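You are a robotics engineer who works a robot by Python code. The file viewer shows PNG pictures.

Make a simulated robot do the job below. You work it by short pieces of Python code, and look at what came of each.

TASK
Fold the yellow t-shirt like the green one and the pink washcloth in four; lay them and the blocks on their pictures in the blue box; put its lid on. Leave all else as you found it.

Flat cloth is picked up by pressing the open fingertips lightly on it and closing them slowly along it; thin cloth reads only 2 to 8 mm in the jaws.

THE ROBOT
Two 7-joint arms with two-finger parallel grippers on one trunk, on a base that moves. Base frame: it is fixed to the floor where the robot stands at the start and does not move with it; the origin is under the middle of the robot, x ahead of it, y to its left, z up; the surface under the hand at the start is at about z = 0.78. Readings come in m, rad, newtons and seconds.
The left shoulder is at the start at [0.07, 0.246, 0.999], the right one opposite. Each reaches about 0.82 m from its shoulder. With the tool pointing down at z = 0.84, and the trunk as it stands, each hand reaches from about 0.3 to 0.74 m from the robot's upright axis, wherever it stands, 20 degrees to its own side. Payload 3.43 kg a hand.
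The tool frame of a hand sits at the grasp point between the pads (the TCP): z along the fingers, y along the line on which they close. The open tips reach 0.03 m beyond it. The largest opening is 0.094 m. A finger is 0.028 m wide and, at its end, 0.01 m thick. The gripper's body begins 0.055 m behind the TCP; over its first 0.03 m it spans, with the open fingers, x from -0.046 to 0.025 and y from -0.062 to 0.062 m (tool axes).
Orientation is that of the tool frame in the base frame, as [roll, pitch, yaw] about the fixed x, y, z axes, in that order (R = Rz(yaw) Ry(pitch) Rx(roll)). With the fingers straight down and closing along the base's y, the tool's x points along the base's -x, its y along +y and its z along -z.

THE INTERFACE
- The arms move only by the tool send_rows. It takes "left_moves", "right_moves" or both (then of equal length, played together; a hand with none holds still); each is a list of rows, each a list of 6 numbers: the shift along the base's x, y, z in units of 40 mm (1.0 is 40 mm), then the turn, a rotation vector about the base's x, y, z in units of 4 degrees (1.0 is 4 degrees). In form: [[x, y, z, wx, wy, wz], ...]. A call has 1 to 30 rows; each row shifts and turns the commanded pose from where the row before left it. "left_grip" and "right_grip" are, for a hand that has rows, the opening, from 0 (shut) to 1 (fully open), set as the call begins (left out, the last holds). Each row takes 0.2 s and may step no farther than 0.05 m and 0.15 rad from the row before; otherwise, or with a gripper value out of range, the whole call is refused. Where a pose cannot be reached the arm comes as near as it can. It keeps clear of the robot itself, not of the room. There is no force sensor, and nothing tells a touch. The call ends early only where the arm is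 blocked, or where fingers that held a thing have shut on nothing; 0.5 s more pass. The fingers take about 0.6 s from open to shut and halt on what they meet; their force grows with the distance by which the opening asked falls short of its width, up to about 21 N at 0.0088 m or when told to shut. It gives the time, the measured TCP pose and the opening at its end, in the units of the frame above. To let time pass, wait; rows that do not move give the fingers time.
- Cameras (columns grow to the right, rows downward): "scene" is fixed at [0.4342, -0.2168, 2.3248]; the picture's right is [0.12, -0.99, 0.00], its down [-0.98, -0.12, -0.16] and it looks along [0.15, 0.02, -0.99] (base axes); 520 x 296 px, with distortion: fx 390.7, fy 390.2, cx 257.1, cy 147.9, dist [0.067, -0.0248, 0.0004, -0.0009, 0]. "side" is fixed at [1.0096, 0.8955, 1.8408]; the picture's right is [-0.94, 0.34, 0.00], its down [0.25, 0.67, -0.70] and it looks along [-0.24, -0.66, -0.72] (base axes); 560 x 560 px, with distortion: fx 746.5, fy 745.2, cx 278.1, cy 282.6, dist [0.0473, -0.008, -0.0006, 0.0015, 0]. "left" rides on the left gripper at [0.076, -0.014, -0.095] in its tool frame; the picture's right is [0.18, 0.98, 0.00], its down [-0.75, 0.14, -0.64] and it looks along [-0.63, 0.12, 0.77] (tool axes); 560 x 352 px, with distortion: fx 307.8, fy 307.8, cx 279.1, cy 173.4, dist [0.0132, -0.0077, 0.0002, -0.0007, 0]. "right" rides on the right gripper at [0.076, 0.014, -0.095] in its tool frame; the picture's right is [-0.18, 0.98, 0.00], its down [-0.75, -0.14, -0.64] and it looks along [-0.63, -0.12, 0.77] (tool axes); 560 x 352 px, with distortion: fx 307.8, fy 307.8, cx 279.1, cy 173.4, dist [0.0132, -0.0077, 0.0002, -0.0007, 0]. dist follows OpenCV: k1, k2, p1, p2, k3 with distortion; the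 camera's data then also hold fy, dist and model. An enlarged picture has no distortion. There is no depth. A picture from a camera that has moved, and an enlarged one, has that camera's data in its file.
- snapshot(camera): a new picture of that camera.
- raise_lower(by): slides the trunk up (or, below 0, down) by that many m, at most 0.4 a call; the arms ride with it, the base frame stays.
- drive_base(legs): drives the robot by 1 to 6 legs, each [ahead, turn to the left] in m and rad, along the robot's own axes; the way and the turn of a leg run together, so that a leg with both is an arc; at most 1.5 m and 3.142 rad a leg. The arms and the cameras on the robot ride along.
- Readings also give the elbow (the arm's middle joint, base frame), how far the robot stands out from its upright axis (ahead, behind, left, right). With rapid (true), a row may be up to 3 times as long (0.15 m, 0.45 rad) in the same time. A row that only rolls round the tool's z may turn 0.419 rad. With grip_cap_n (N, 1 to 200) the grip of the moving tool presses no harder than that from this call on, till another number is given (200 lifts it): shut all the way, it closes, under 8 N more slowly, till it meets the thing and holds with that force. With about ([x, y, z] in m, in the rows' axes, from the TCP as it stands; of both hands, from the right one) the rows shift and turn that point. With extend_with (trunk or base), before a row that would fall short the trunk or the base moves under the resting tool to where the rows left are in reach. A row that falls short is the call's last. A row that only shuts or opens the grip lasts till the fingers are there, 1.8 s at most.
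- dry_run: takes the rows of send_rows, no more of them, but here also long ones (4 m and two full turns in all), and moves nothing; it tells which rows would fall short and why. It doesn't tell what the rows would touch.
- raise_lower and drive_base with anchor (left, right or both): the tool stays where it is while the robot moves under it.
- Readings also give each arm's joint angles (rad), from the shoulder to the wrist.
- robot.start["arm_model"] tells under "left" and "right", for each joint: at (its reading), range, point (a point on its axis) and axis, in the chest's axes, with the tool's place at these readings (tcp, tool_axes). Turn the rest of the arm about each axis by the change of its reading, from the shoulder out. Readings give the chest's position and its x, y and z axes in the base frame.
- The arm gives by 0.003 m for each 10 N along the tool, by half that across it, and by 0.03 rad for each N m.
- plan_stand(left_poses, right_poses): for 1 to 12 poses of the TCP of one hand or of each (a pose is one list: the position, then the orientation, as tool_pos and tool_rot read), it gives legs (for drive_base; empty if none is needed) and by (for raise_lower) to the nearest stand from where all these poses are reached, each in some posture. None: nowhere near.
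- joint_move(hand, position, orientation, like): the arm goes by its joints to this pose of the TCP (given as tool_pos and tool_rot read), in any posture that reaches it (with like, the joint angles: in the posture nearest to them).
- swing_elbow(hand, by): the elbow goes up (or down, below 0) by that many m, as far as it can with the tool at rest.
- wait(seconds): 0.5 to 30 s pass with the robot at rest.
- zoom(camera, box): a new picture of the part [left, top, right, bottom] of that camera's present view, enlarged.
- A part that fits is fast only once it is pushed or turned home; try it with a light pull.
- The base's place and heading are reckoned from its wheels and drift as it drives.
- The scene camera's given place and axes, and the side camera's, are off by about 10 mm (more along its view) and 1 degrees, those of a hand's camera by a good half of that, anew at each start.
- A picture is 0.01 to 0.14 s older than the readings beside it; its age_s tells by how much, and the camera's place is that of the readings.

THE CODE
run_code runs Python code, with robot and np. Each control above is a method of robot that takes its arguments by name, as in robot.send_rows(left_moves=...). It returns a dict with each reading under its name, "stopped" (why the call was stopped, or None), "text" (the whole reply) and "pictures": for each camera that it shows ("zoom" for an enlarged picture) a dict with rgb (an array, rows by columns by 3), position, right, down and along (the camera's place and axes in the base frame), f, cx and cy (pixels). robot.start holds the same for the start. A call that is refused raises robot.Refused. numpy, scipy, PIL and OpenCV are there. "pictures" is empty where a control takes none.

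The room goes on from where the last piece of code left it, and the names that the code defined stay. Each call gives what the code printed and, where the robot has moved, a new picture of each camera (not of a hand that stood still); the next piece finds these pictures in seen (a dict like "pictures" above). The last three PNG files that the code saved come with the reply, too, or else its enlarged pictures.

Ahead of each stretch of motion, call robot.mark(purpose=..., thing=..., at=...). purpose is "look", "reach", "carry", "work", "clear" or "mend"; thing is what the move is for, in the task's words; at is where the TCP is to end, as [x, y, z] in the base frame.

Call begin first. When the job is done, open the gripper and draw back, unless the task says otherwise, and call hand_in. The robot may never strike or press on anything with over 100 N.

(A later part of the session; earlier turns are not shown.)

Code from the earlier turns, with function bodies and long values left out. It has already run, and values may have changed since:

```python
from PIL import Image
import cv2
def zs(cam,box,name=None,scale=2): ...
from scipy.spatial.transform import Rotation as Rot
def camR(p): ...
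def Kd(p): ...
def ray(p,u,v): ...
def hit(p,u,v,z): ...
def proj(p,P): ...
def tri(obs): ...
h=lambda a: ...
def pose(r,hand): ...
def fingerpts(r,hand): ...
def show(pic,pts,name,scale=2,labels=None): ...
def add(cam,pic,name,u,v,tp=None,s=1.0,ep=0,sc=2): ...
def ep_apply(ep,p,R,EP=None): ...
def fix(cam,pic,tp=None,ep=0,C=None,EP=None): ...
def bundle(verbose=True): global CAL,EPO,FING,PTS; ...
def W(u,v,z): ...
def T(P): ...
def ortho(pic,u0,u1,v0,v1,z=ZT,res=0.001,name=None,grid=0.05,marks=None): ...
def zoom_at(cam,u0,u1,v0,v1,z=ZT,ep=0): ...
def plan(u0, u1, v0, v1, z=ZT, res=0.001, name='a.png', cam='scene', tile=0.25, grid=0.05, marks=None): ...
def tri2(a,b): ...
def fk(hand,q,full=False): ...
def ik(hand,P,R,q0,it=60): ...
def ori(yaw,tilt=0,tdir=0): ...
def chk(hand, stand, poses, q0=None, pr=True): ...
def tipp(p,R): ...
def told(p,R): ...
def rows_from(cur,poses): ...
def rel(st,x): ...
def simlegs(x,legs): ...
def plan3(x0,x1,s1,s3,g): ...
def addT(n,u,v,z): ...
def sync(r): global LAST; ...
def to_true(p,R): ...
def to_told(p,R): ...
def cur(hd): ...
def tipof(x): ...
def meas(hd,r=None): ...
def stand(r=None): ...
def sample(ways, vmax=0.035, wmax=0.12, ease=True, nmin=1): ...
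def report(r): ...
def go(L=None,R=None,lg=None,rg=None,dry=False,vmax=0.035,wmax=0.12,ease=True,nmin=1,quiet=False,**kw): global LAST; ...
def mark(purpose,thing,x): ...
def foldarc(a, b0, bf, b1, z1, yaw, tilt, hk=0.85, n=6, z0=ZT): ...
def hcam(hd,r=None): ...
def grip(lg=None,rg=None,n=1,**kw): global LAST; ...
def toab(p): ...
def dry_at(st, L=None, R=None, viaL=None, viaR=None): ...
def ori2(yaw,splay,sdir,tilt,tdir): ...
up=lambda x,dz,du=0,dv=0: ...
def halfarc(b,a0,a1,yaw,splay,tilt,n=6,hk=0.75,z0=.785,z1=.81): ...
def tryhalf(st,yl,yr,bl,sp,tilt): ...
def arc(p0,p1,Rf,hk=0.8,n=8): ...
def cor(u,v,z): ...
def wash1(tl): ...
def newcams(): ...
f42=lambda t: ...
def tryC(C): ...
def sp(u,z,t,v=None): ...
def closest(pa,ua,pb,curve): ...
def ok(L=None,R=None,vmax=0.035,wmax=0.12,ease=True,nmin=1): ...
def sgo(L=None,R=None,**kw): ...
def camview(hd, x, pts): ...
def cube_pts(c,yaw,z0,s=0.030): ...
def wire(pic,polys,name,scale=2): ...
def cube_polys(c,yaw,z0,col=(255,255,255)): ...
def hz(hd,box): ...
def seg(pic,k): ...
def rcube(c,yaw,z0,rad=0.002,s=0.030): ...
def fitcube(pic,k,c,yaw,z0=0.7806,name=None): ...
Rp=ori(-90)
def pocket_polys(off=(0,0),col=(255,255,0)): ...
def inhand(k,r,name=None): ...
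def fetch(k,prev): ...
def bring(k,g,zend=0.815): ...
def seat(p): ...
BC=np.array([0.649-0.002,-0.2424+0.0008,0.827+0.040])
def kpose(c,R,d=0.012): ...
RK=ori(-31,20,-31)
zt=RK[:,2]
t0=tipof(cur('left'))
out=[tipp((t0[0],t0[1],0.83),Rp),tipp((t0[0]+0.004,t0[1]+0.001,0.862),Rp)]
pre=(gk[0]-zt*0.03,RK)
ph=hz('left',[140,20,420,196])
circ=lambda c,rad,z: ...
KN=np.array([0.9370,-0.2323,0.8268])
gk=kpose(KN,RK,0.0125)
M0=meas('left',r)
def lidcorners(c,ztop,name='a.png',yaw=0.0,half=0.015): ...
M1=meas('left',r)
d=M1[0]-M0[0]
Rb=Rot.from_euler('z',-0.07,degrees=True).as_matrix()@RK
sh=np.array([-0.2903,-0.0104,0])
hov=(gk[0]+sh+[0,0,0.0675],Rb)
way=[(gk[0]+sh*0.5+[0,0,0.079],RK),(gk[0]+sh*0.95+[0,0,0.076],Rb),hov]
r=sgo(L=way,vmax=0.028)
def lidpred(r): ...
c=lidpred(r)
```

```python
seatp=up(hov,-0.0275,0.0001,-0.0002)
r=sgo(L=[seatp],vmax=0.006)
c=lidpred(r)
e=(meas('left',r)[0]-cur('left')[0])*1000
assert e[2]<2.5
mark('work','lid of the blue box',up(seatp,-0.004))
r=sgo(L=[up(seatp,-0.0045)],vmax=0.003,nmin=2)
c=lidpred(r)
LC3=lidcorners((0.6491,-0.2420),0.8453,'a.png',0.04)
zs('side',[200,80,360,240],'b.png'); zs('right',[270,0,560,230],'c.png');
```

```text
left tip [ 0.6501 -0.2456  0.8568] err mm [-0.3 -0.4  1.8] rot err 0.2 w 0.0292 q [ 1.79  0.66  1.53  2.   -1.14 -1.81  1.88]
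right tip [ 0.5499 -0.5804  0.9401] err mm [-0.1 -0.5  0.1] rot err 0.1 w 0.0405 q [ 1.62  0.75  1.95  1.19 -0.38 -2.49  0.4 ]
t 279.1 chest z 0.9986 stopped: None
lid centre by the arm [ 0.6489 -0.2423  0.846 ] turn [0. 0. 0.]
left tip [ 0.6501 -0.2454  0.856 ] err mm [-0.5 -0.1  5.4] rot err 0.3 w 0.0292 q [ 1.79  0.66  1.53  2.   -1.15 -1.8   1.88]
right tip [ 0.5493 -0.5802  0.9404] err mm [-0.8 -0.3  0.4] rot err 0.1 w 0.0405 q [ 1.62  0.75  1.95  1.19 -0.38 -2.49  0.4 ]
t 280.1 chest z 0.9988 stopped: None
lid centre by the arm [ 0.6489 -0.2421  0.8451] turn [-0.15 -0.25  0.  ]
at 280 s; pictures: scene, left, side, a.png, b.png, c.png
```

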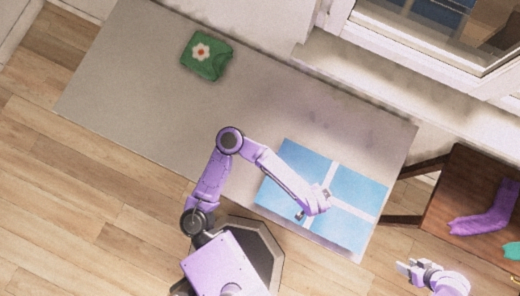

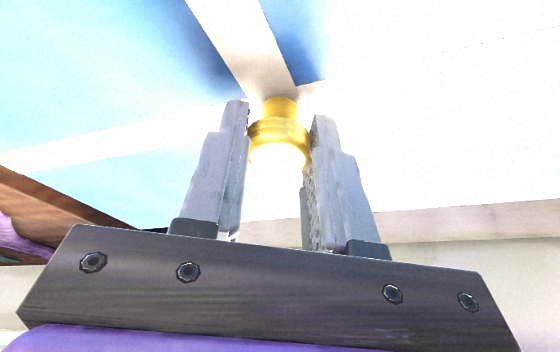

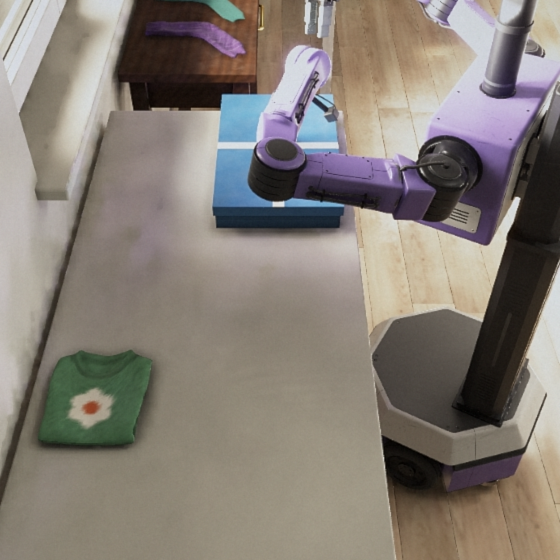

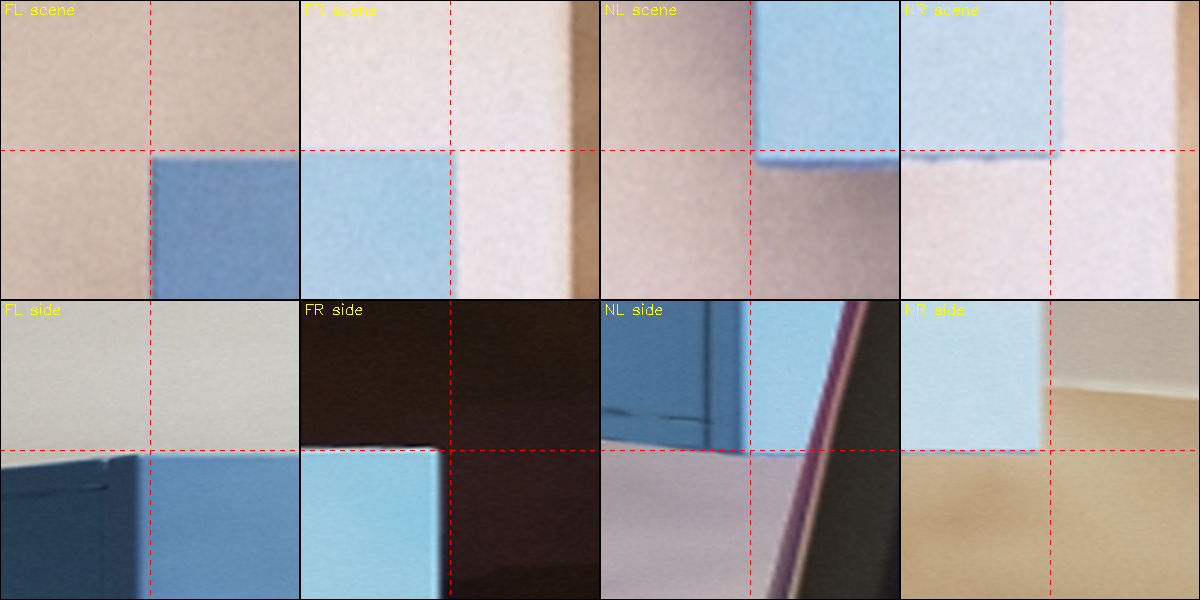

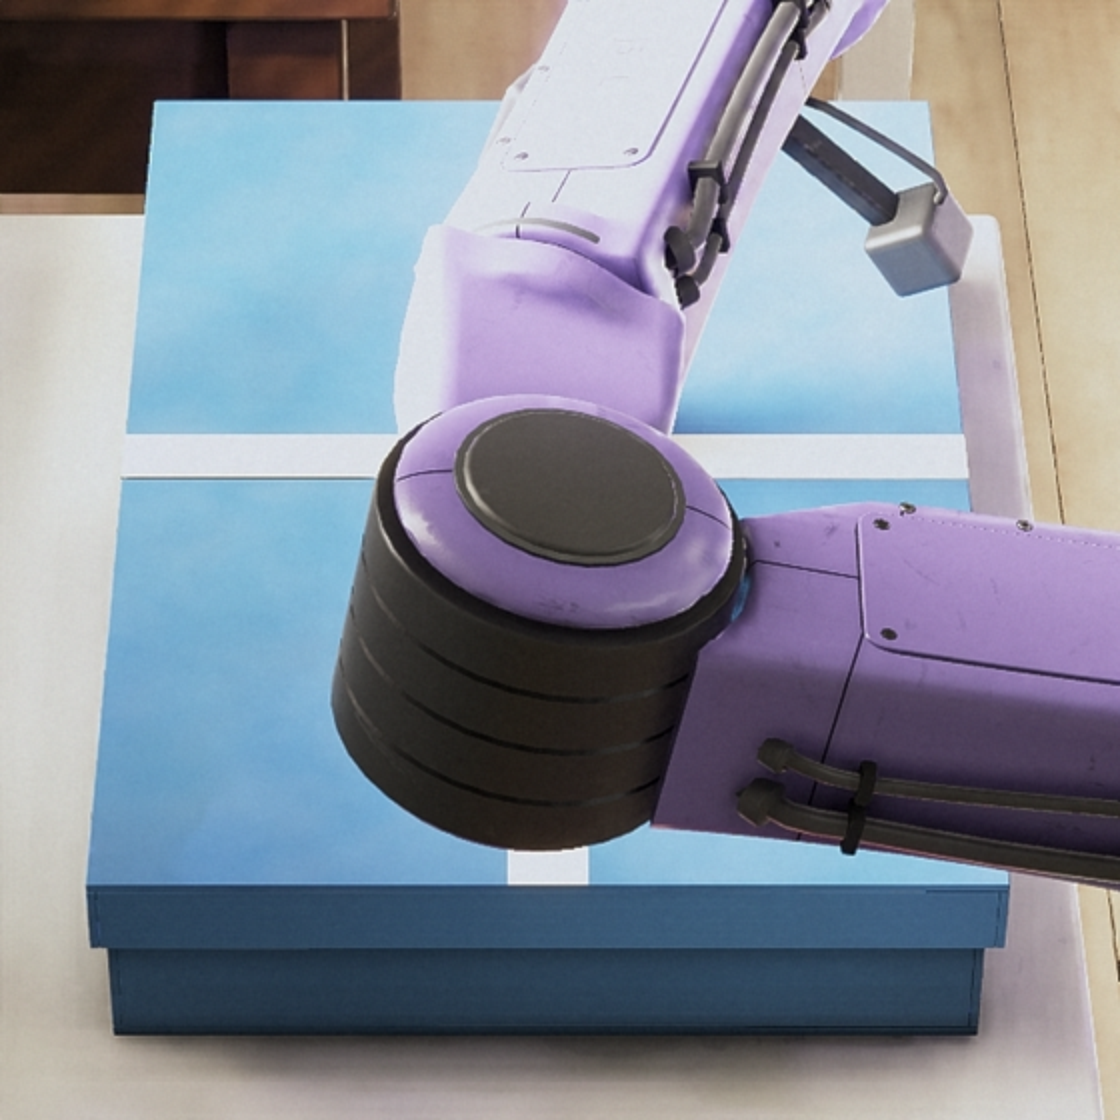

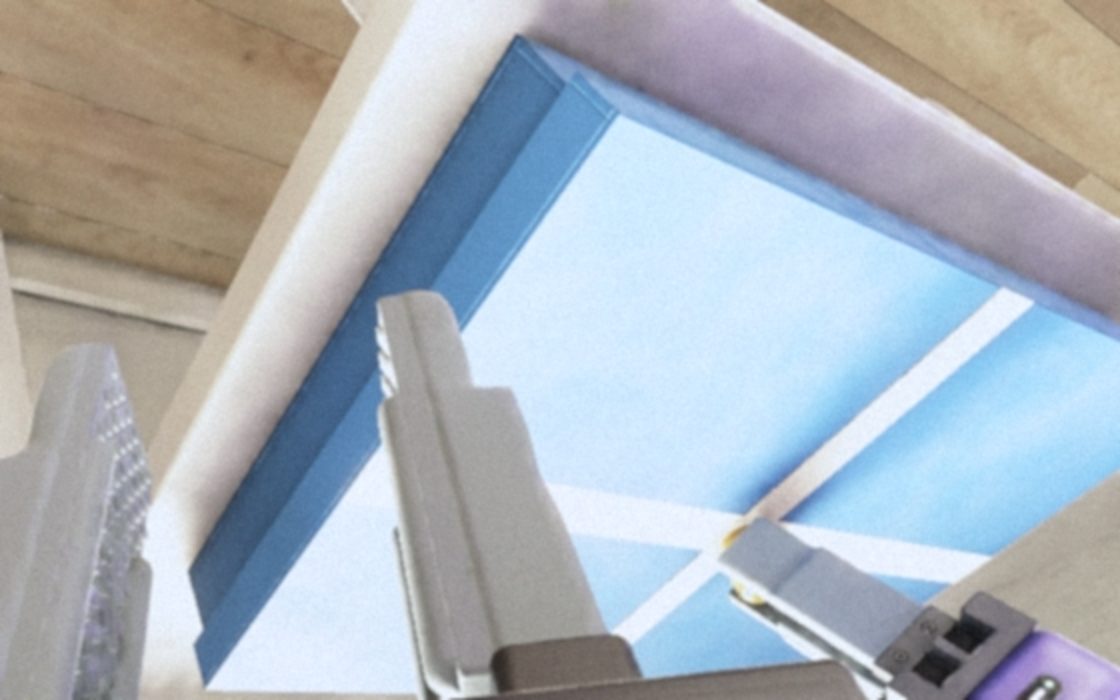

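```python
home=tipp((0.62,0.10,0.96),ori(-45,8,-31))
zt=Rb[:,2]
way=[(seatp[0]-zt*0.035+[0,0,0.003],Rb),(seatp[0]-zt*0.07+[0,0.03,0.012],Rb),home]
assert ok(L=[seatp]+way)
mark('clear','lid of the blue box',home)
r=go(L=[seatp],lg=0.06,nmin=2,ease=False,quiet=True)
print(r['left_grip_width']); assert r['left_grip_width']>0.05
r=go(L=way,lg=0.094,vmax=0.035)
LC4=lidcorners((0.6491,-0.2420),0.8450,'a.png',0.04)
zs('side',[190,70,370,250],'b.png')
plan(0.40,1.12,-0.60,0.60,z=0.80,res=0.001,name='c.png')
```

```text
0.0602
left tip [0.6195 0.0998 0.9614] err mm [-0.4  0.   1.4] rot err 0.4 w 0.094 q [ 2.2   1.76  1.68  2.37  0.02 -2.75  1.63]
right tip [ 0.5498 -0.5803  0.9403] err mm [-0.2 -0.3  0.3] rot err 0.1 w 0.0405 q [ 1.62  0.75  1.95  1.19 -0.38 -2.49  0.4 ]
t 284.0 chest z 0.9988 stopped: None
at 284 s; pictures: scene, left, side, a.png, b.png, c.png
```

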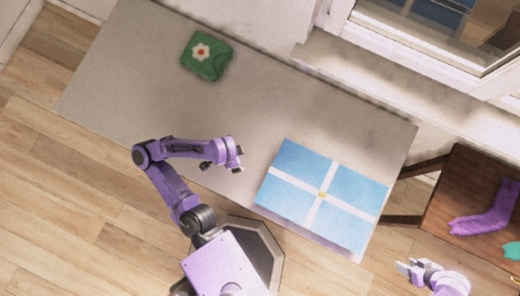

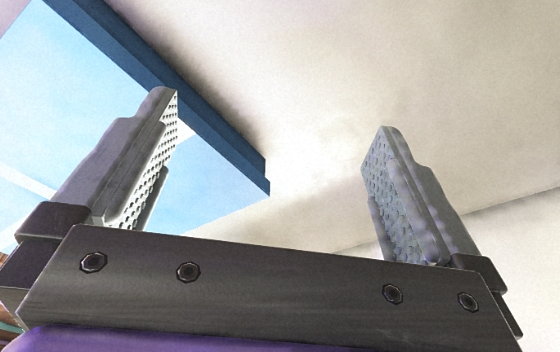

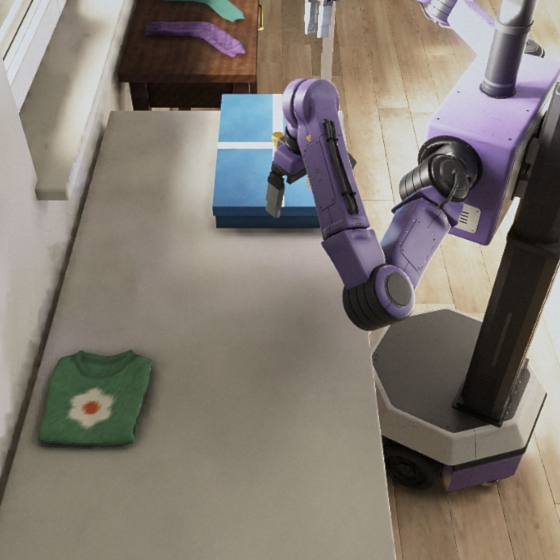

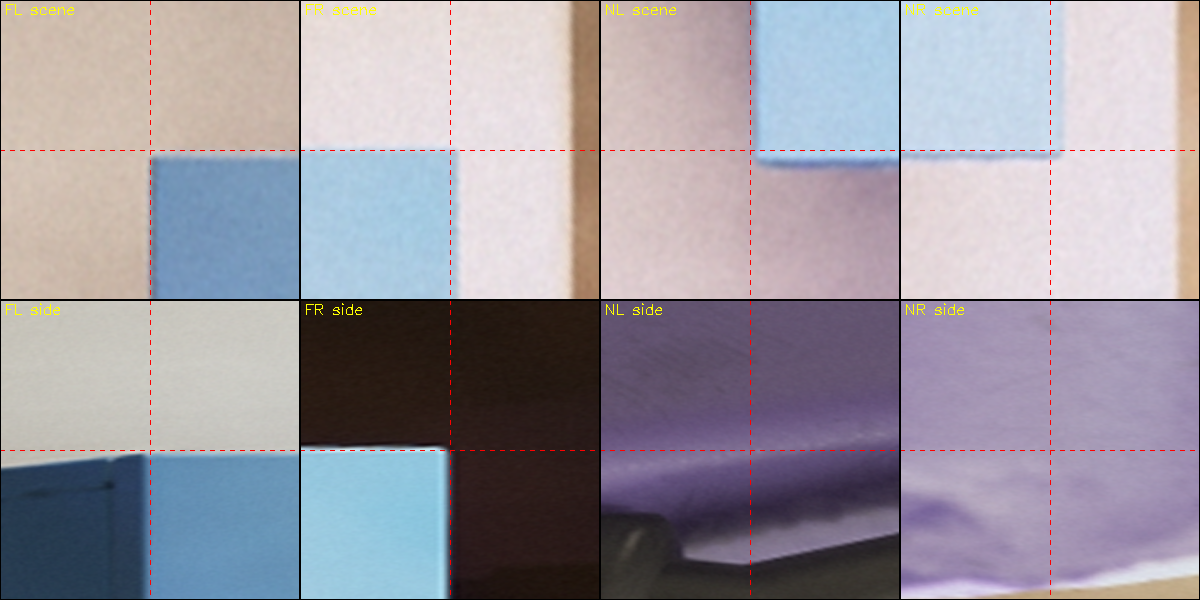

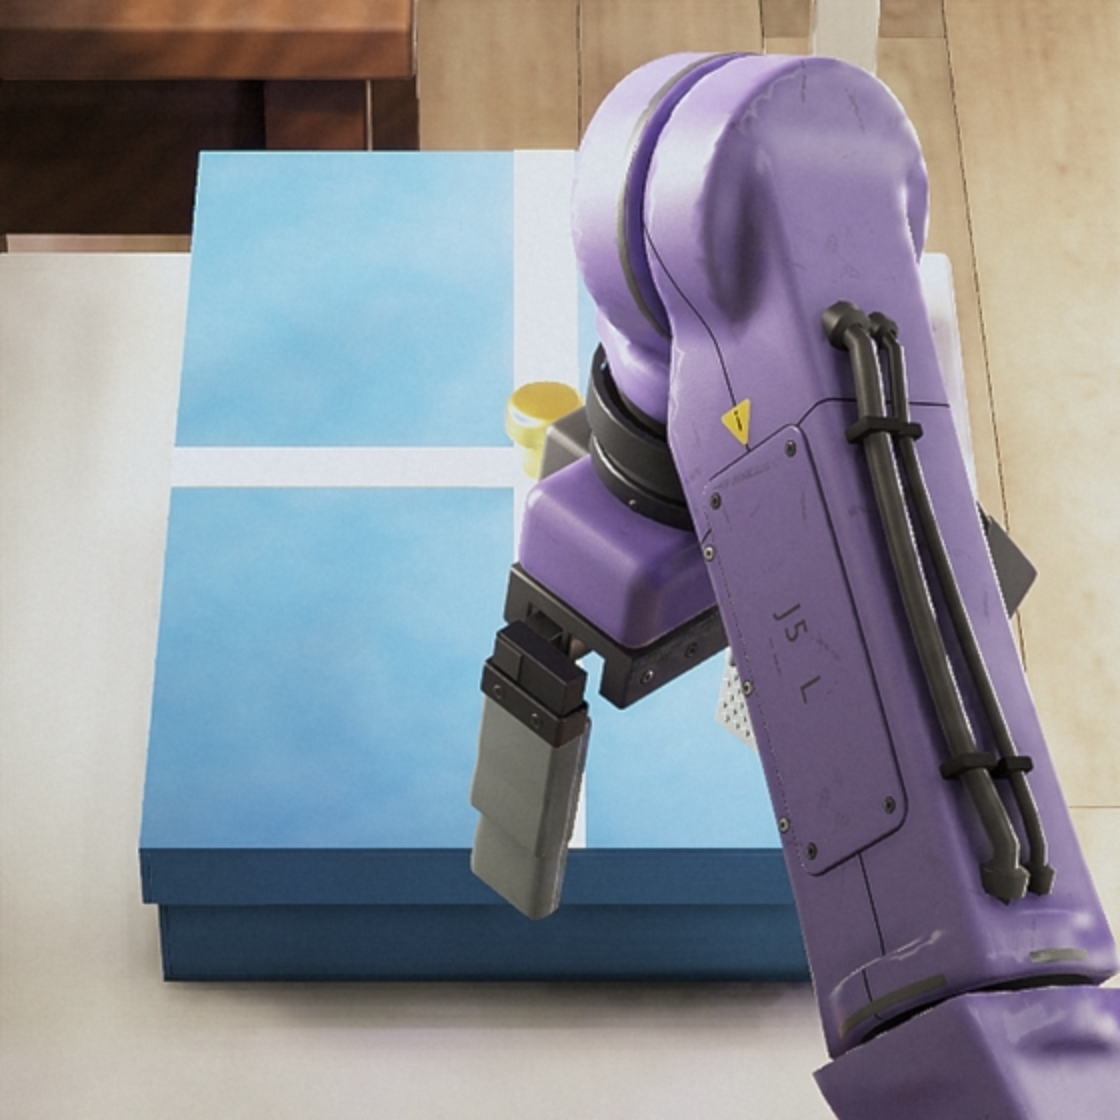

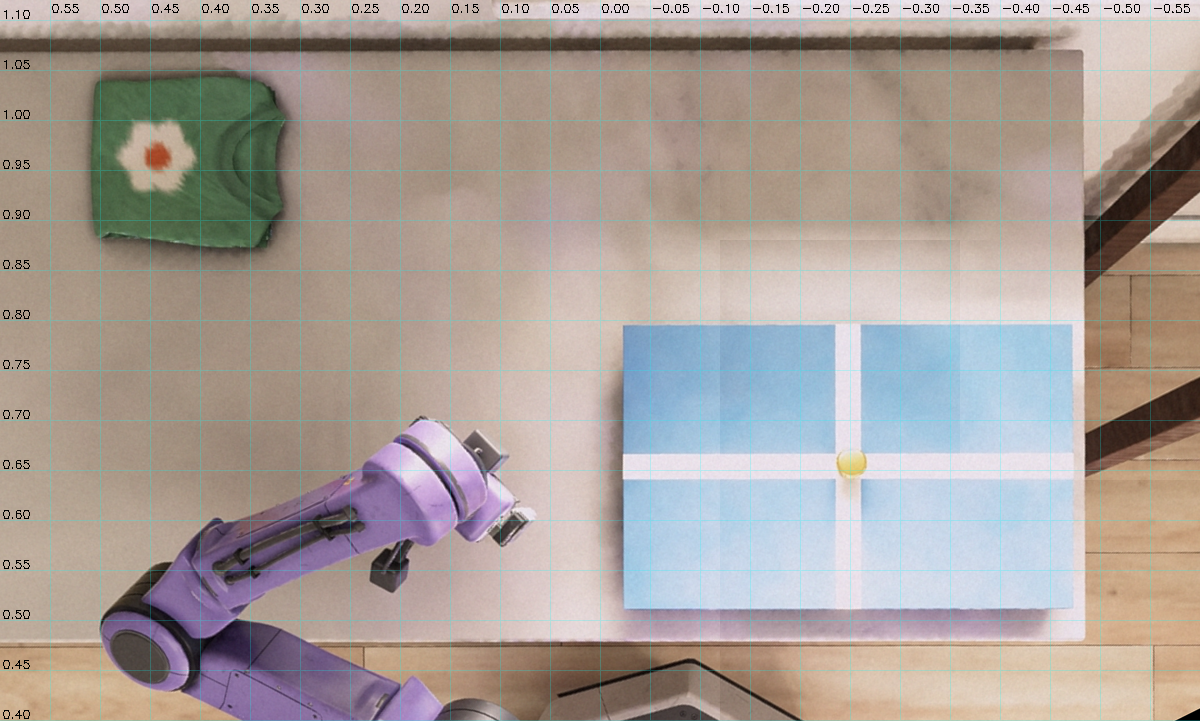

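```python
a=robot.start['pictures']['scene']['rgb']; b=robot.snapshot(camera='scene')['pictures']['scene']['rgb']
Image.fromarray(np.vstack([a,b])).resize((1040,1184),Image.BICUBIC).save('a.png')
a=robot.start['pictures']['side']['rgb']; b=robot.snapshot(camera='side')['pictures']['side']['rgb']
Image.fromarray(np.hstack([a,b])).save('b.png')
```

```text
at 284 s; pictures: a.png, b.png
```

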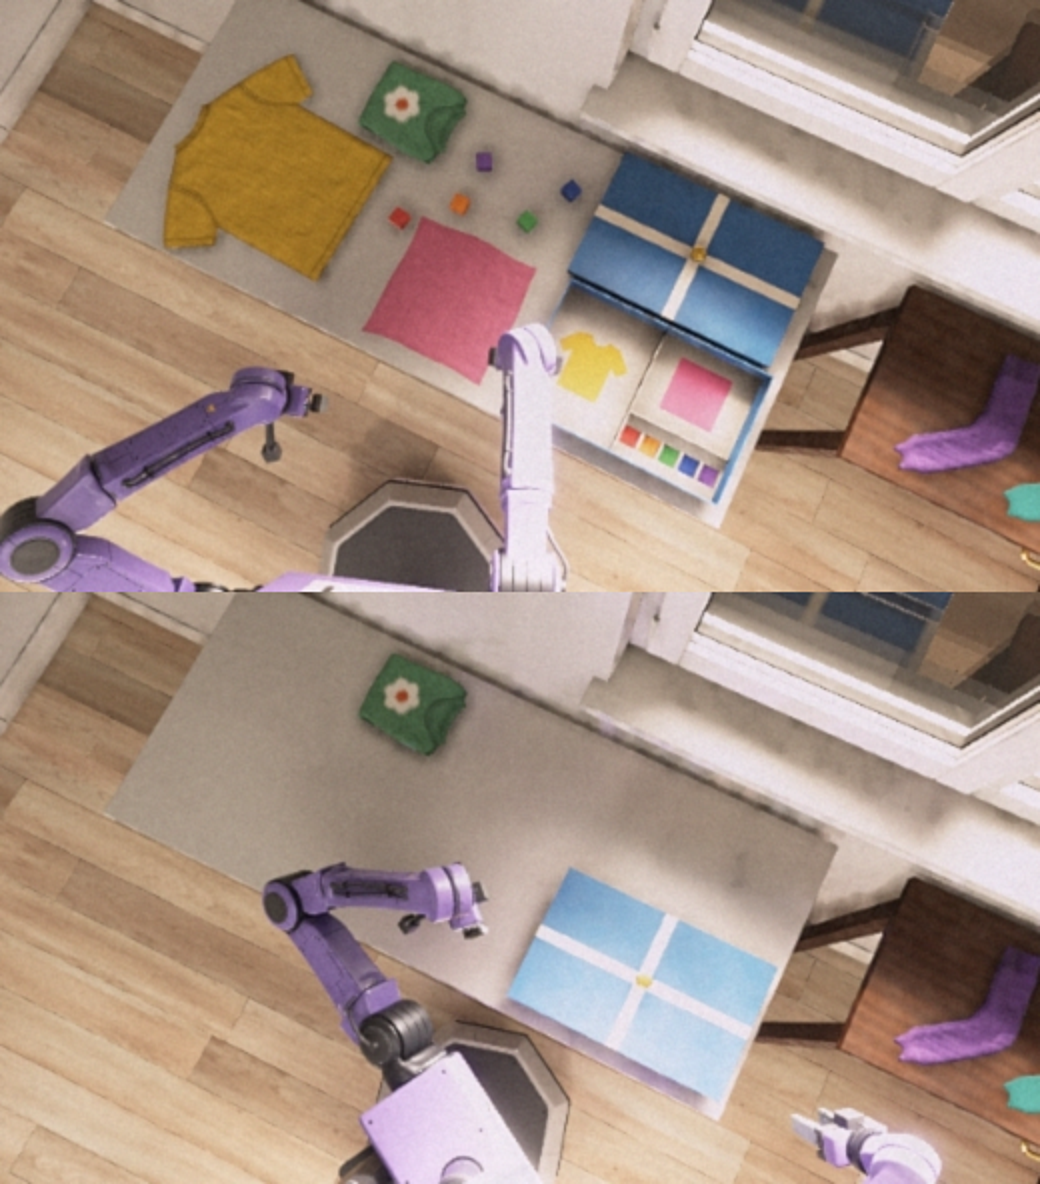

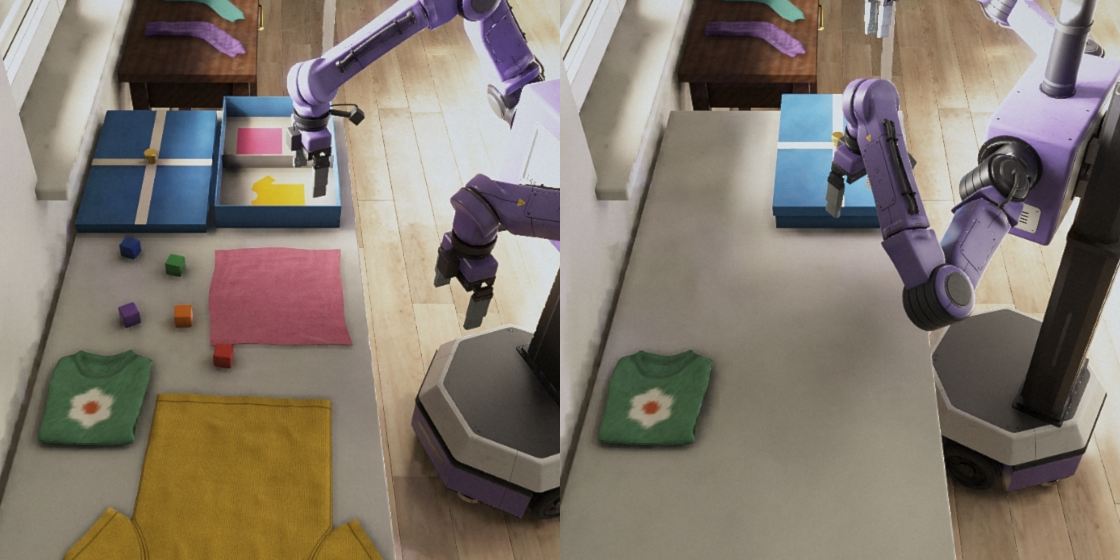

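Request:
hand_in()

```text
Handed in.
```

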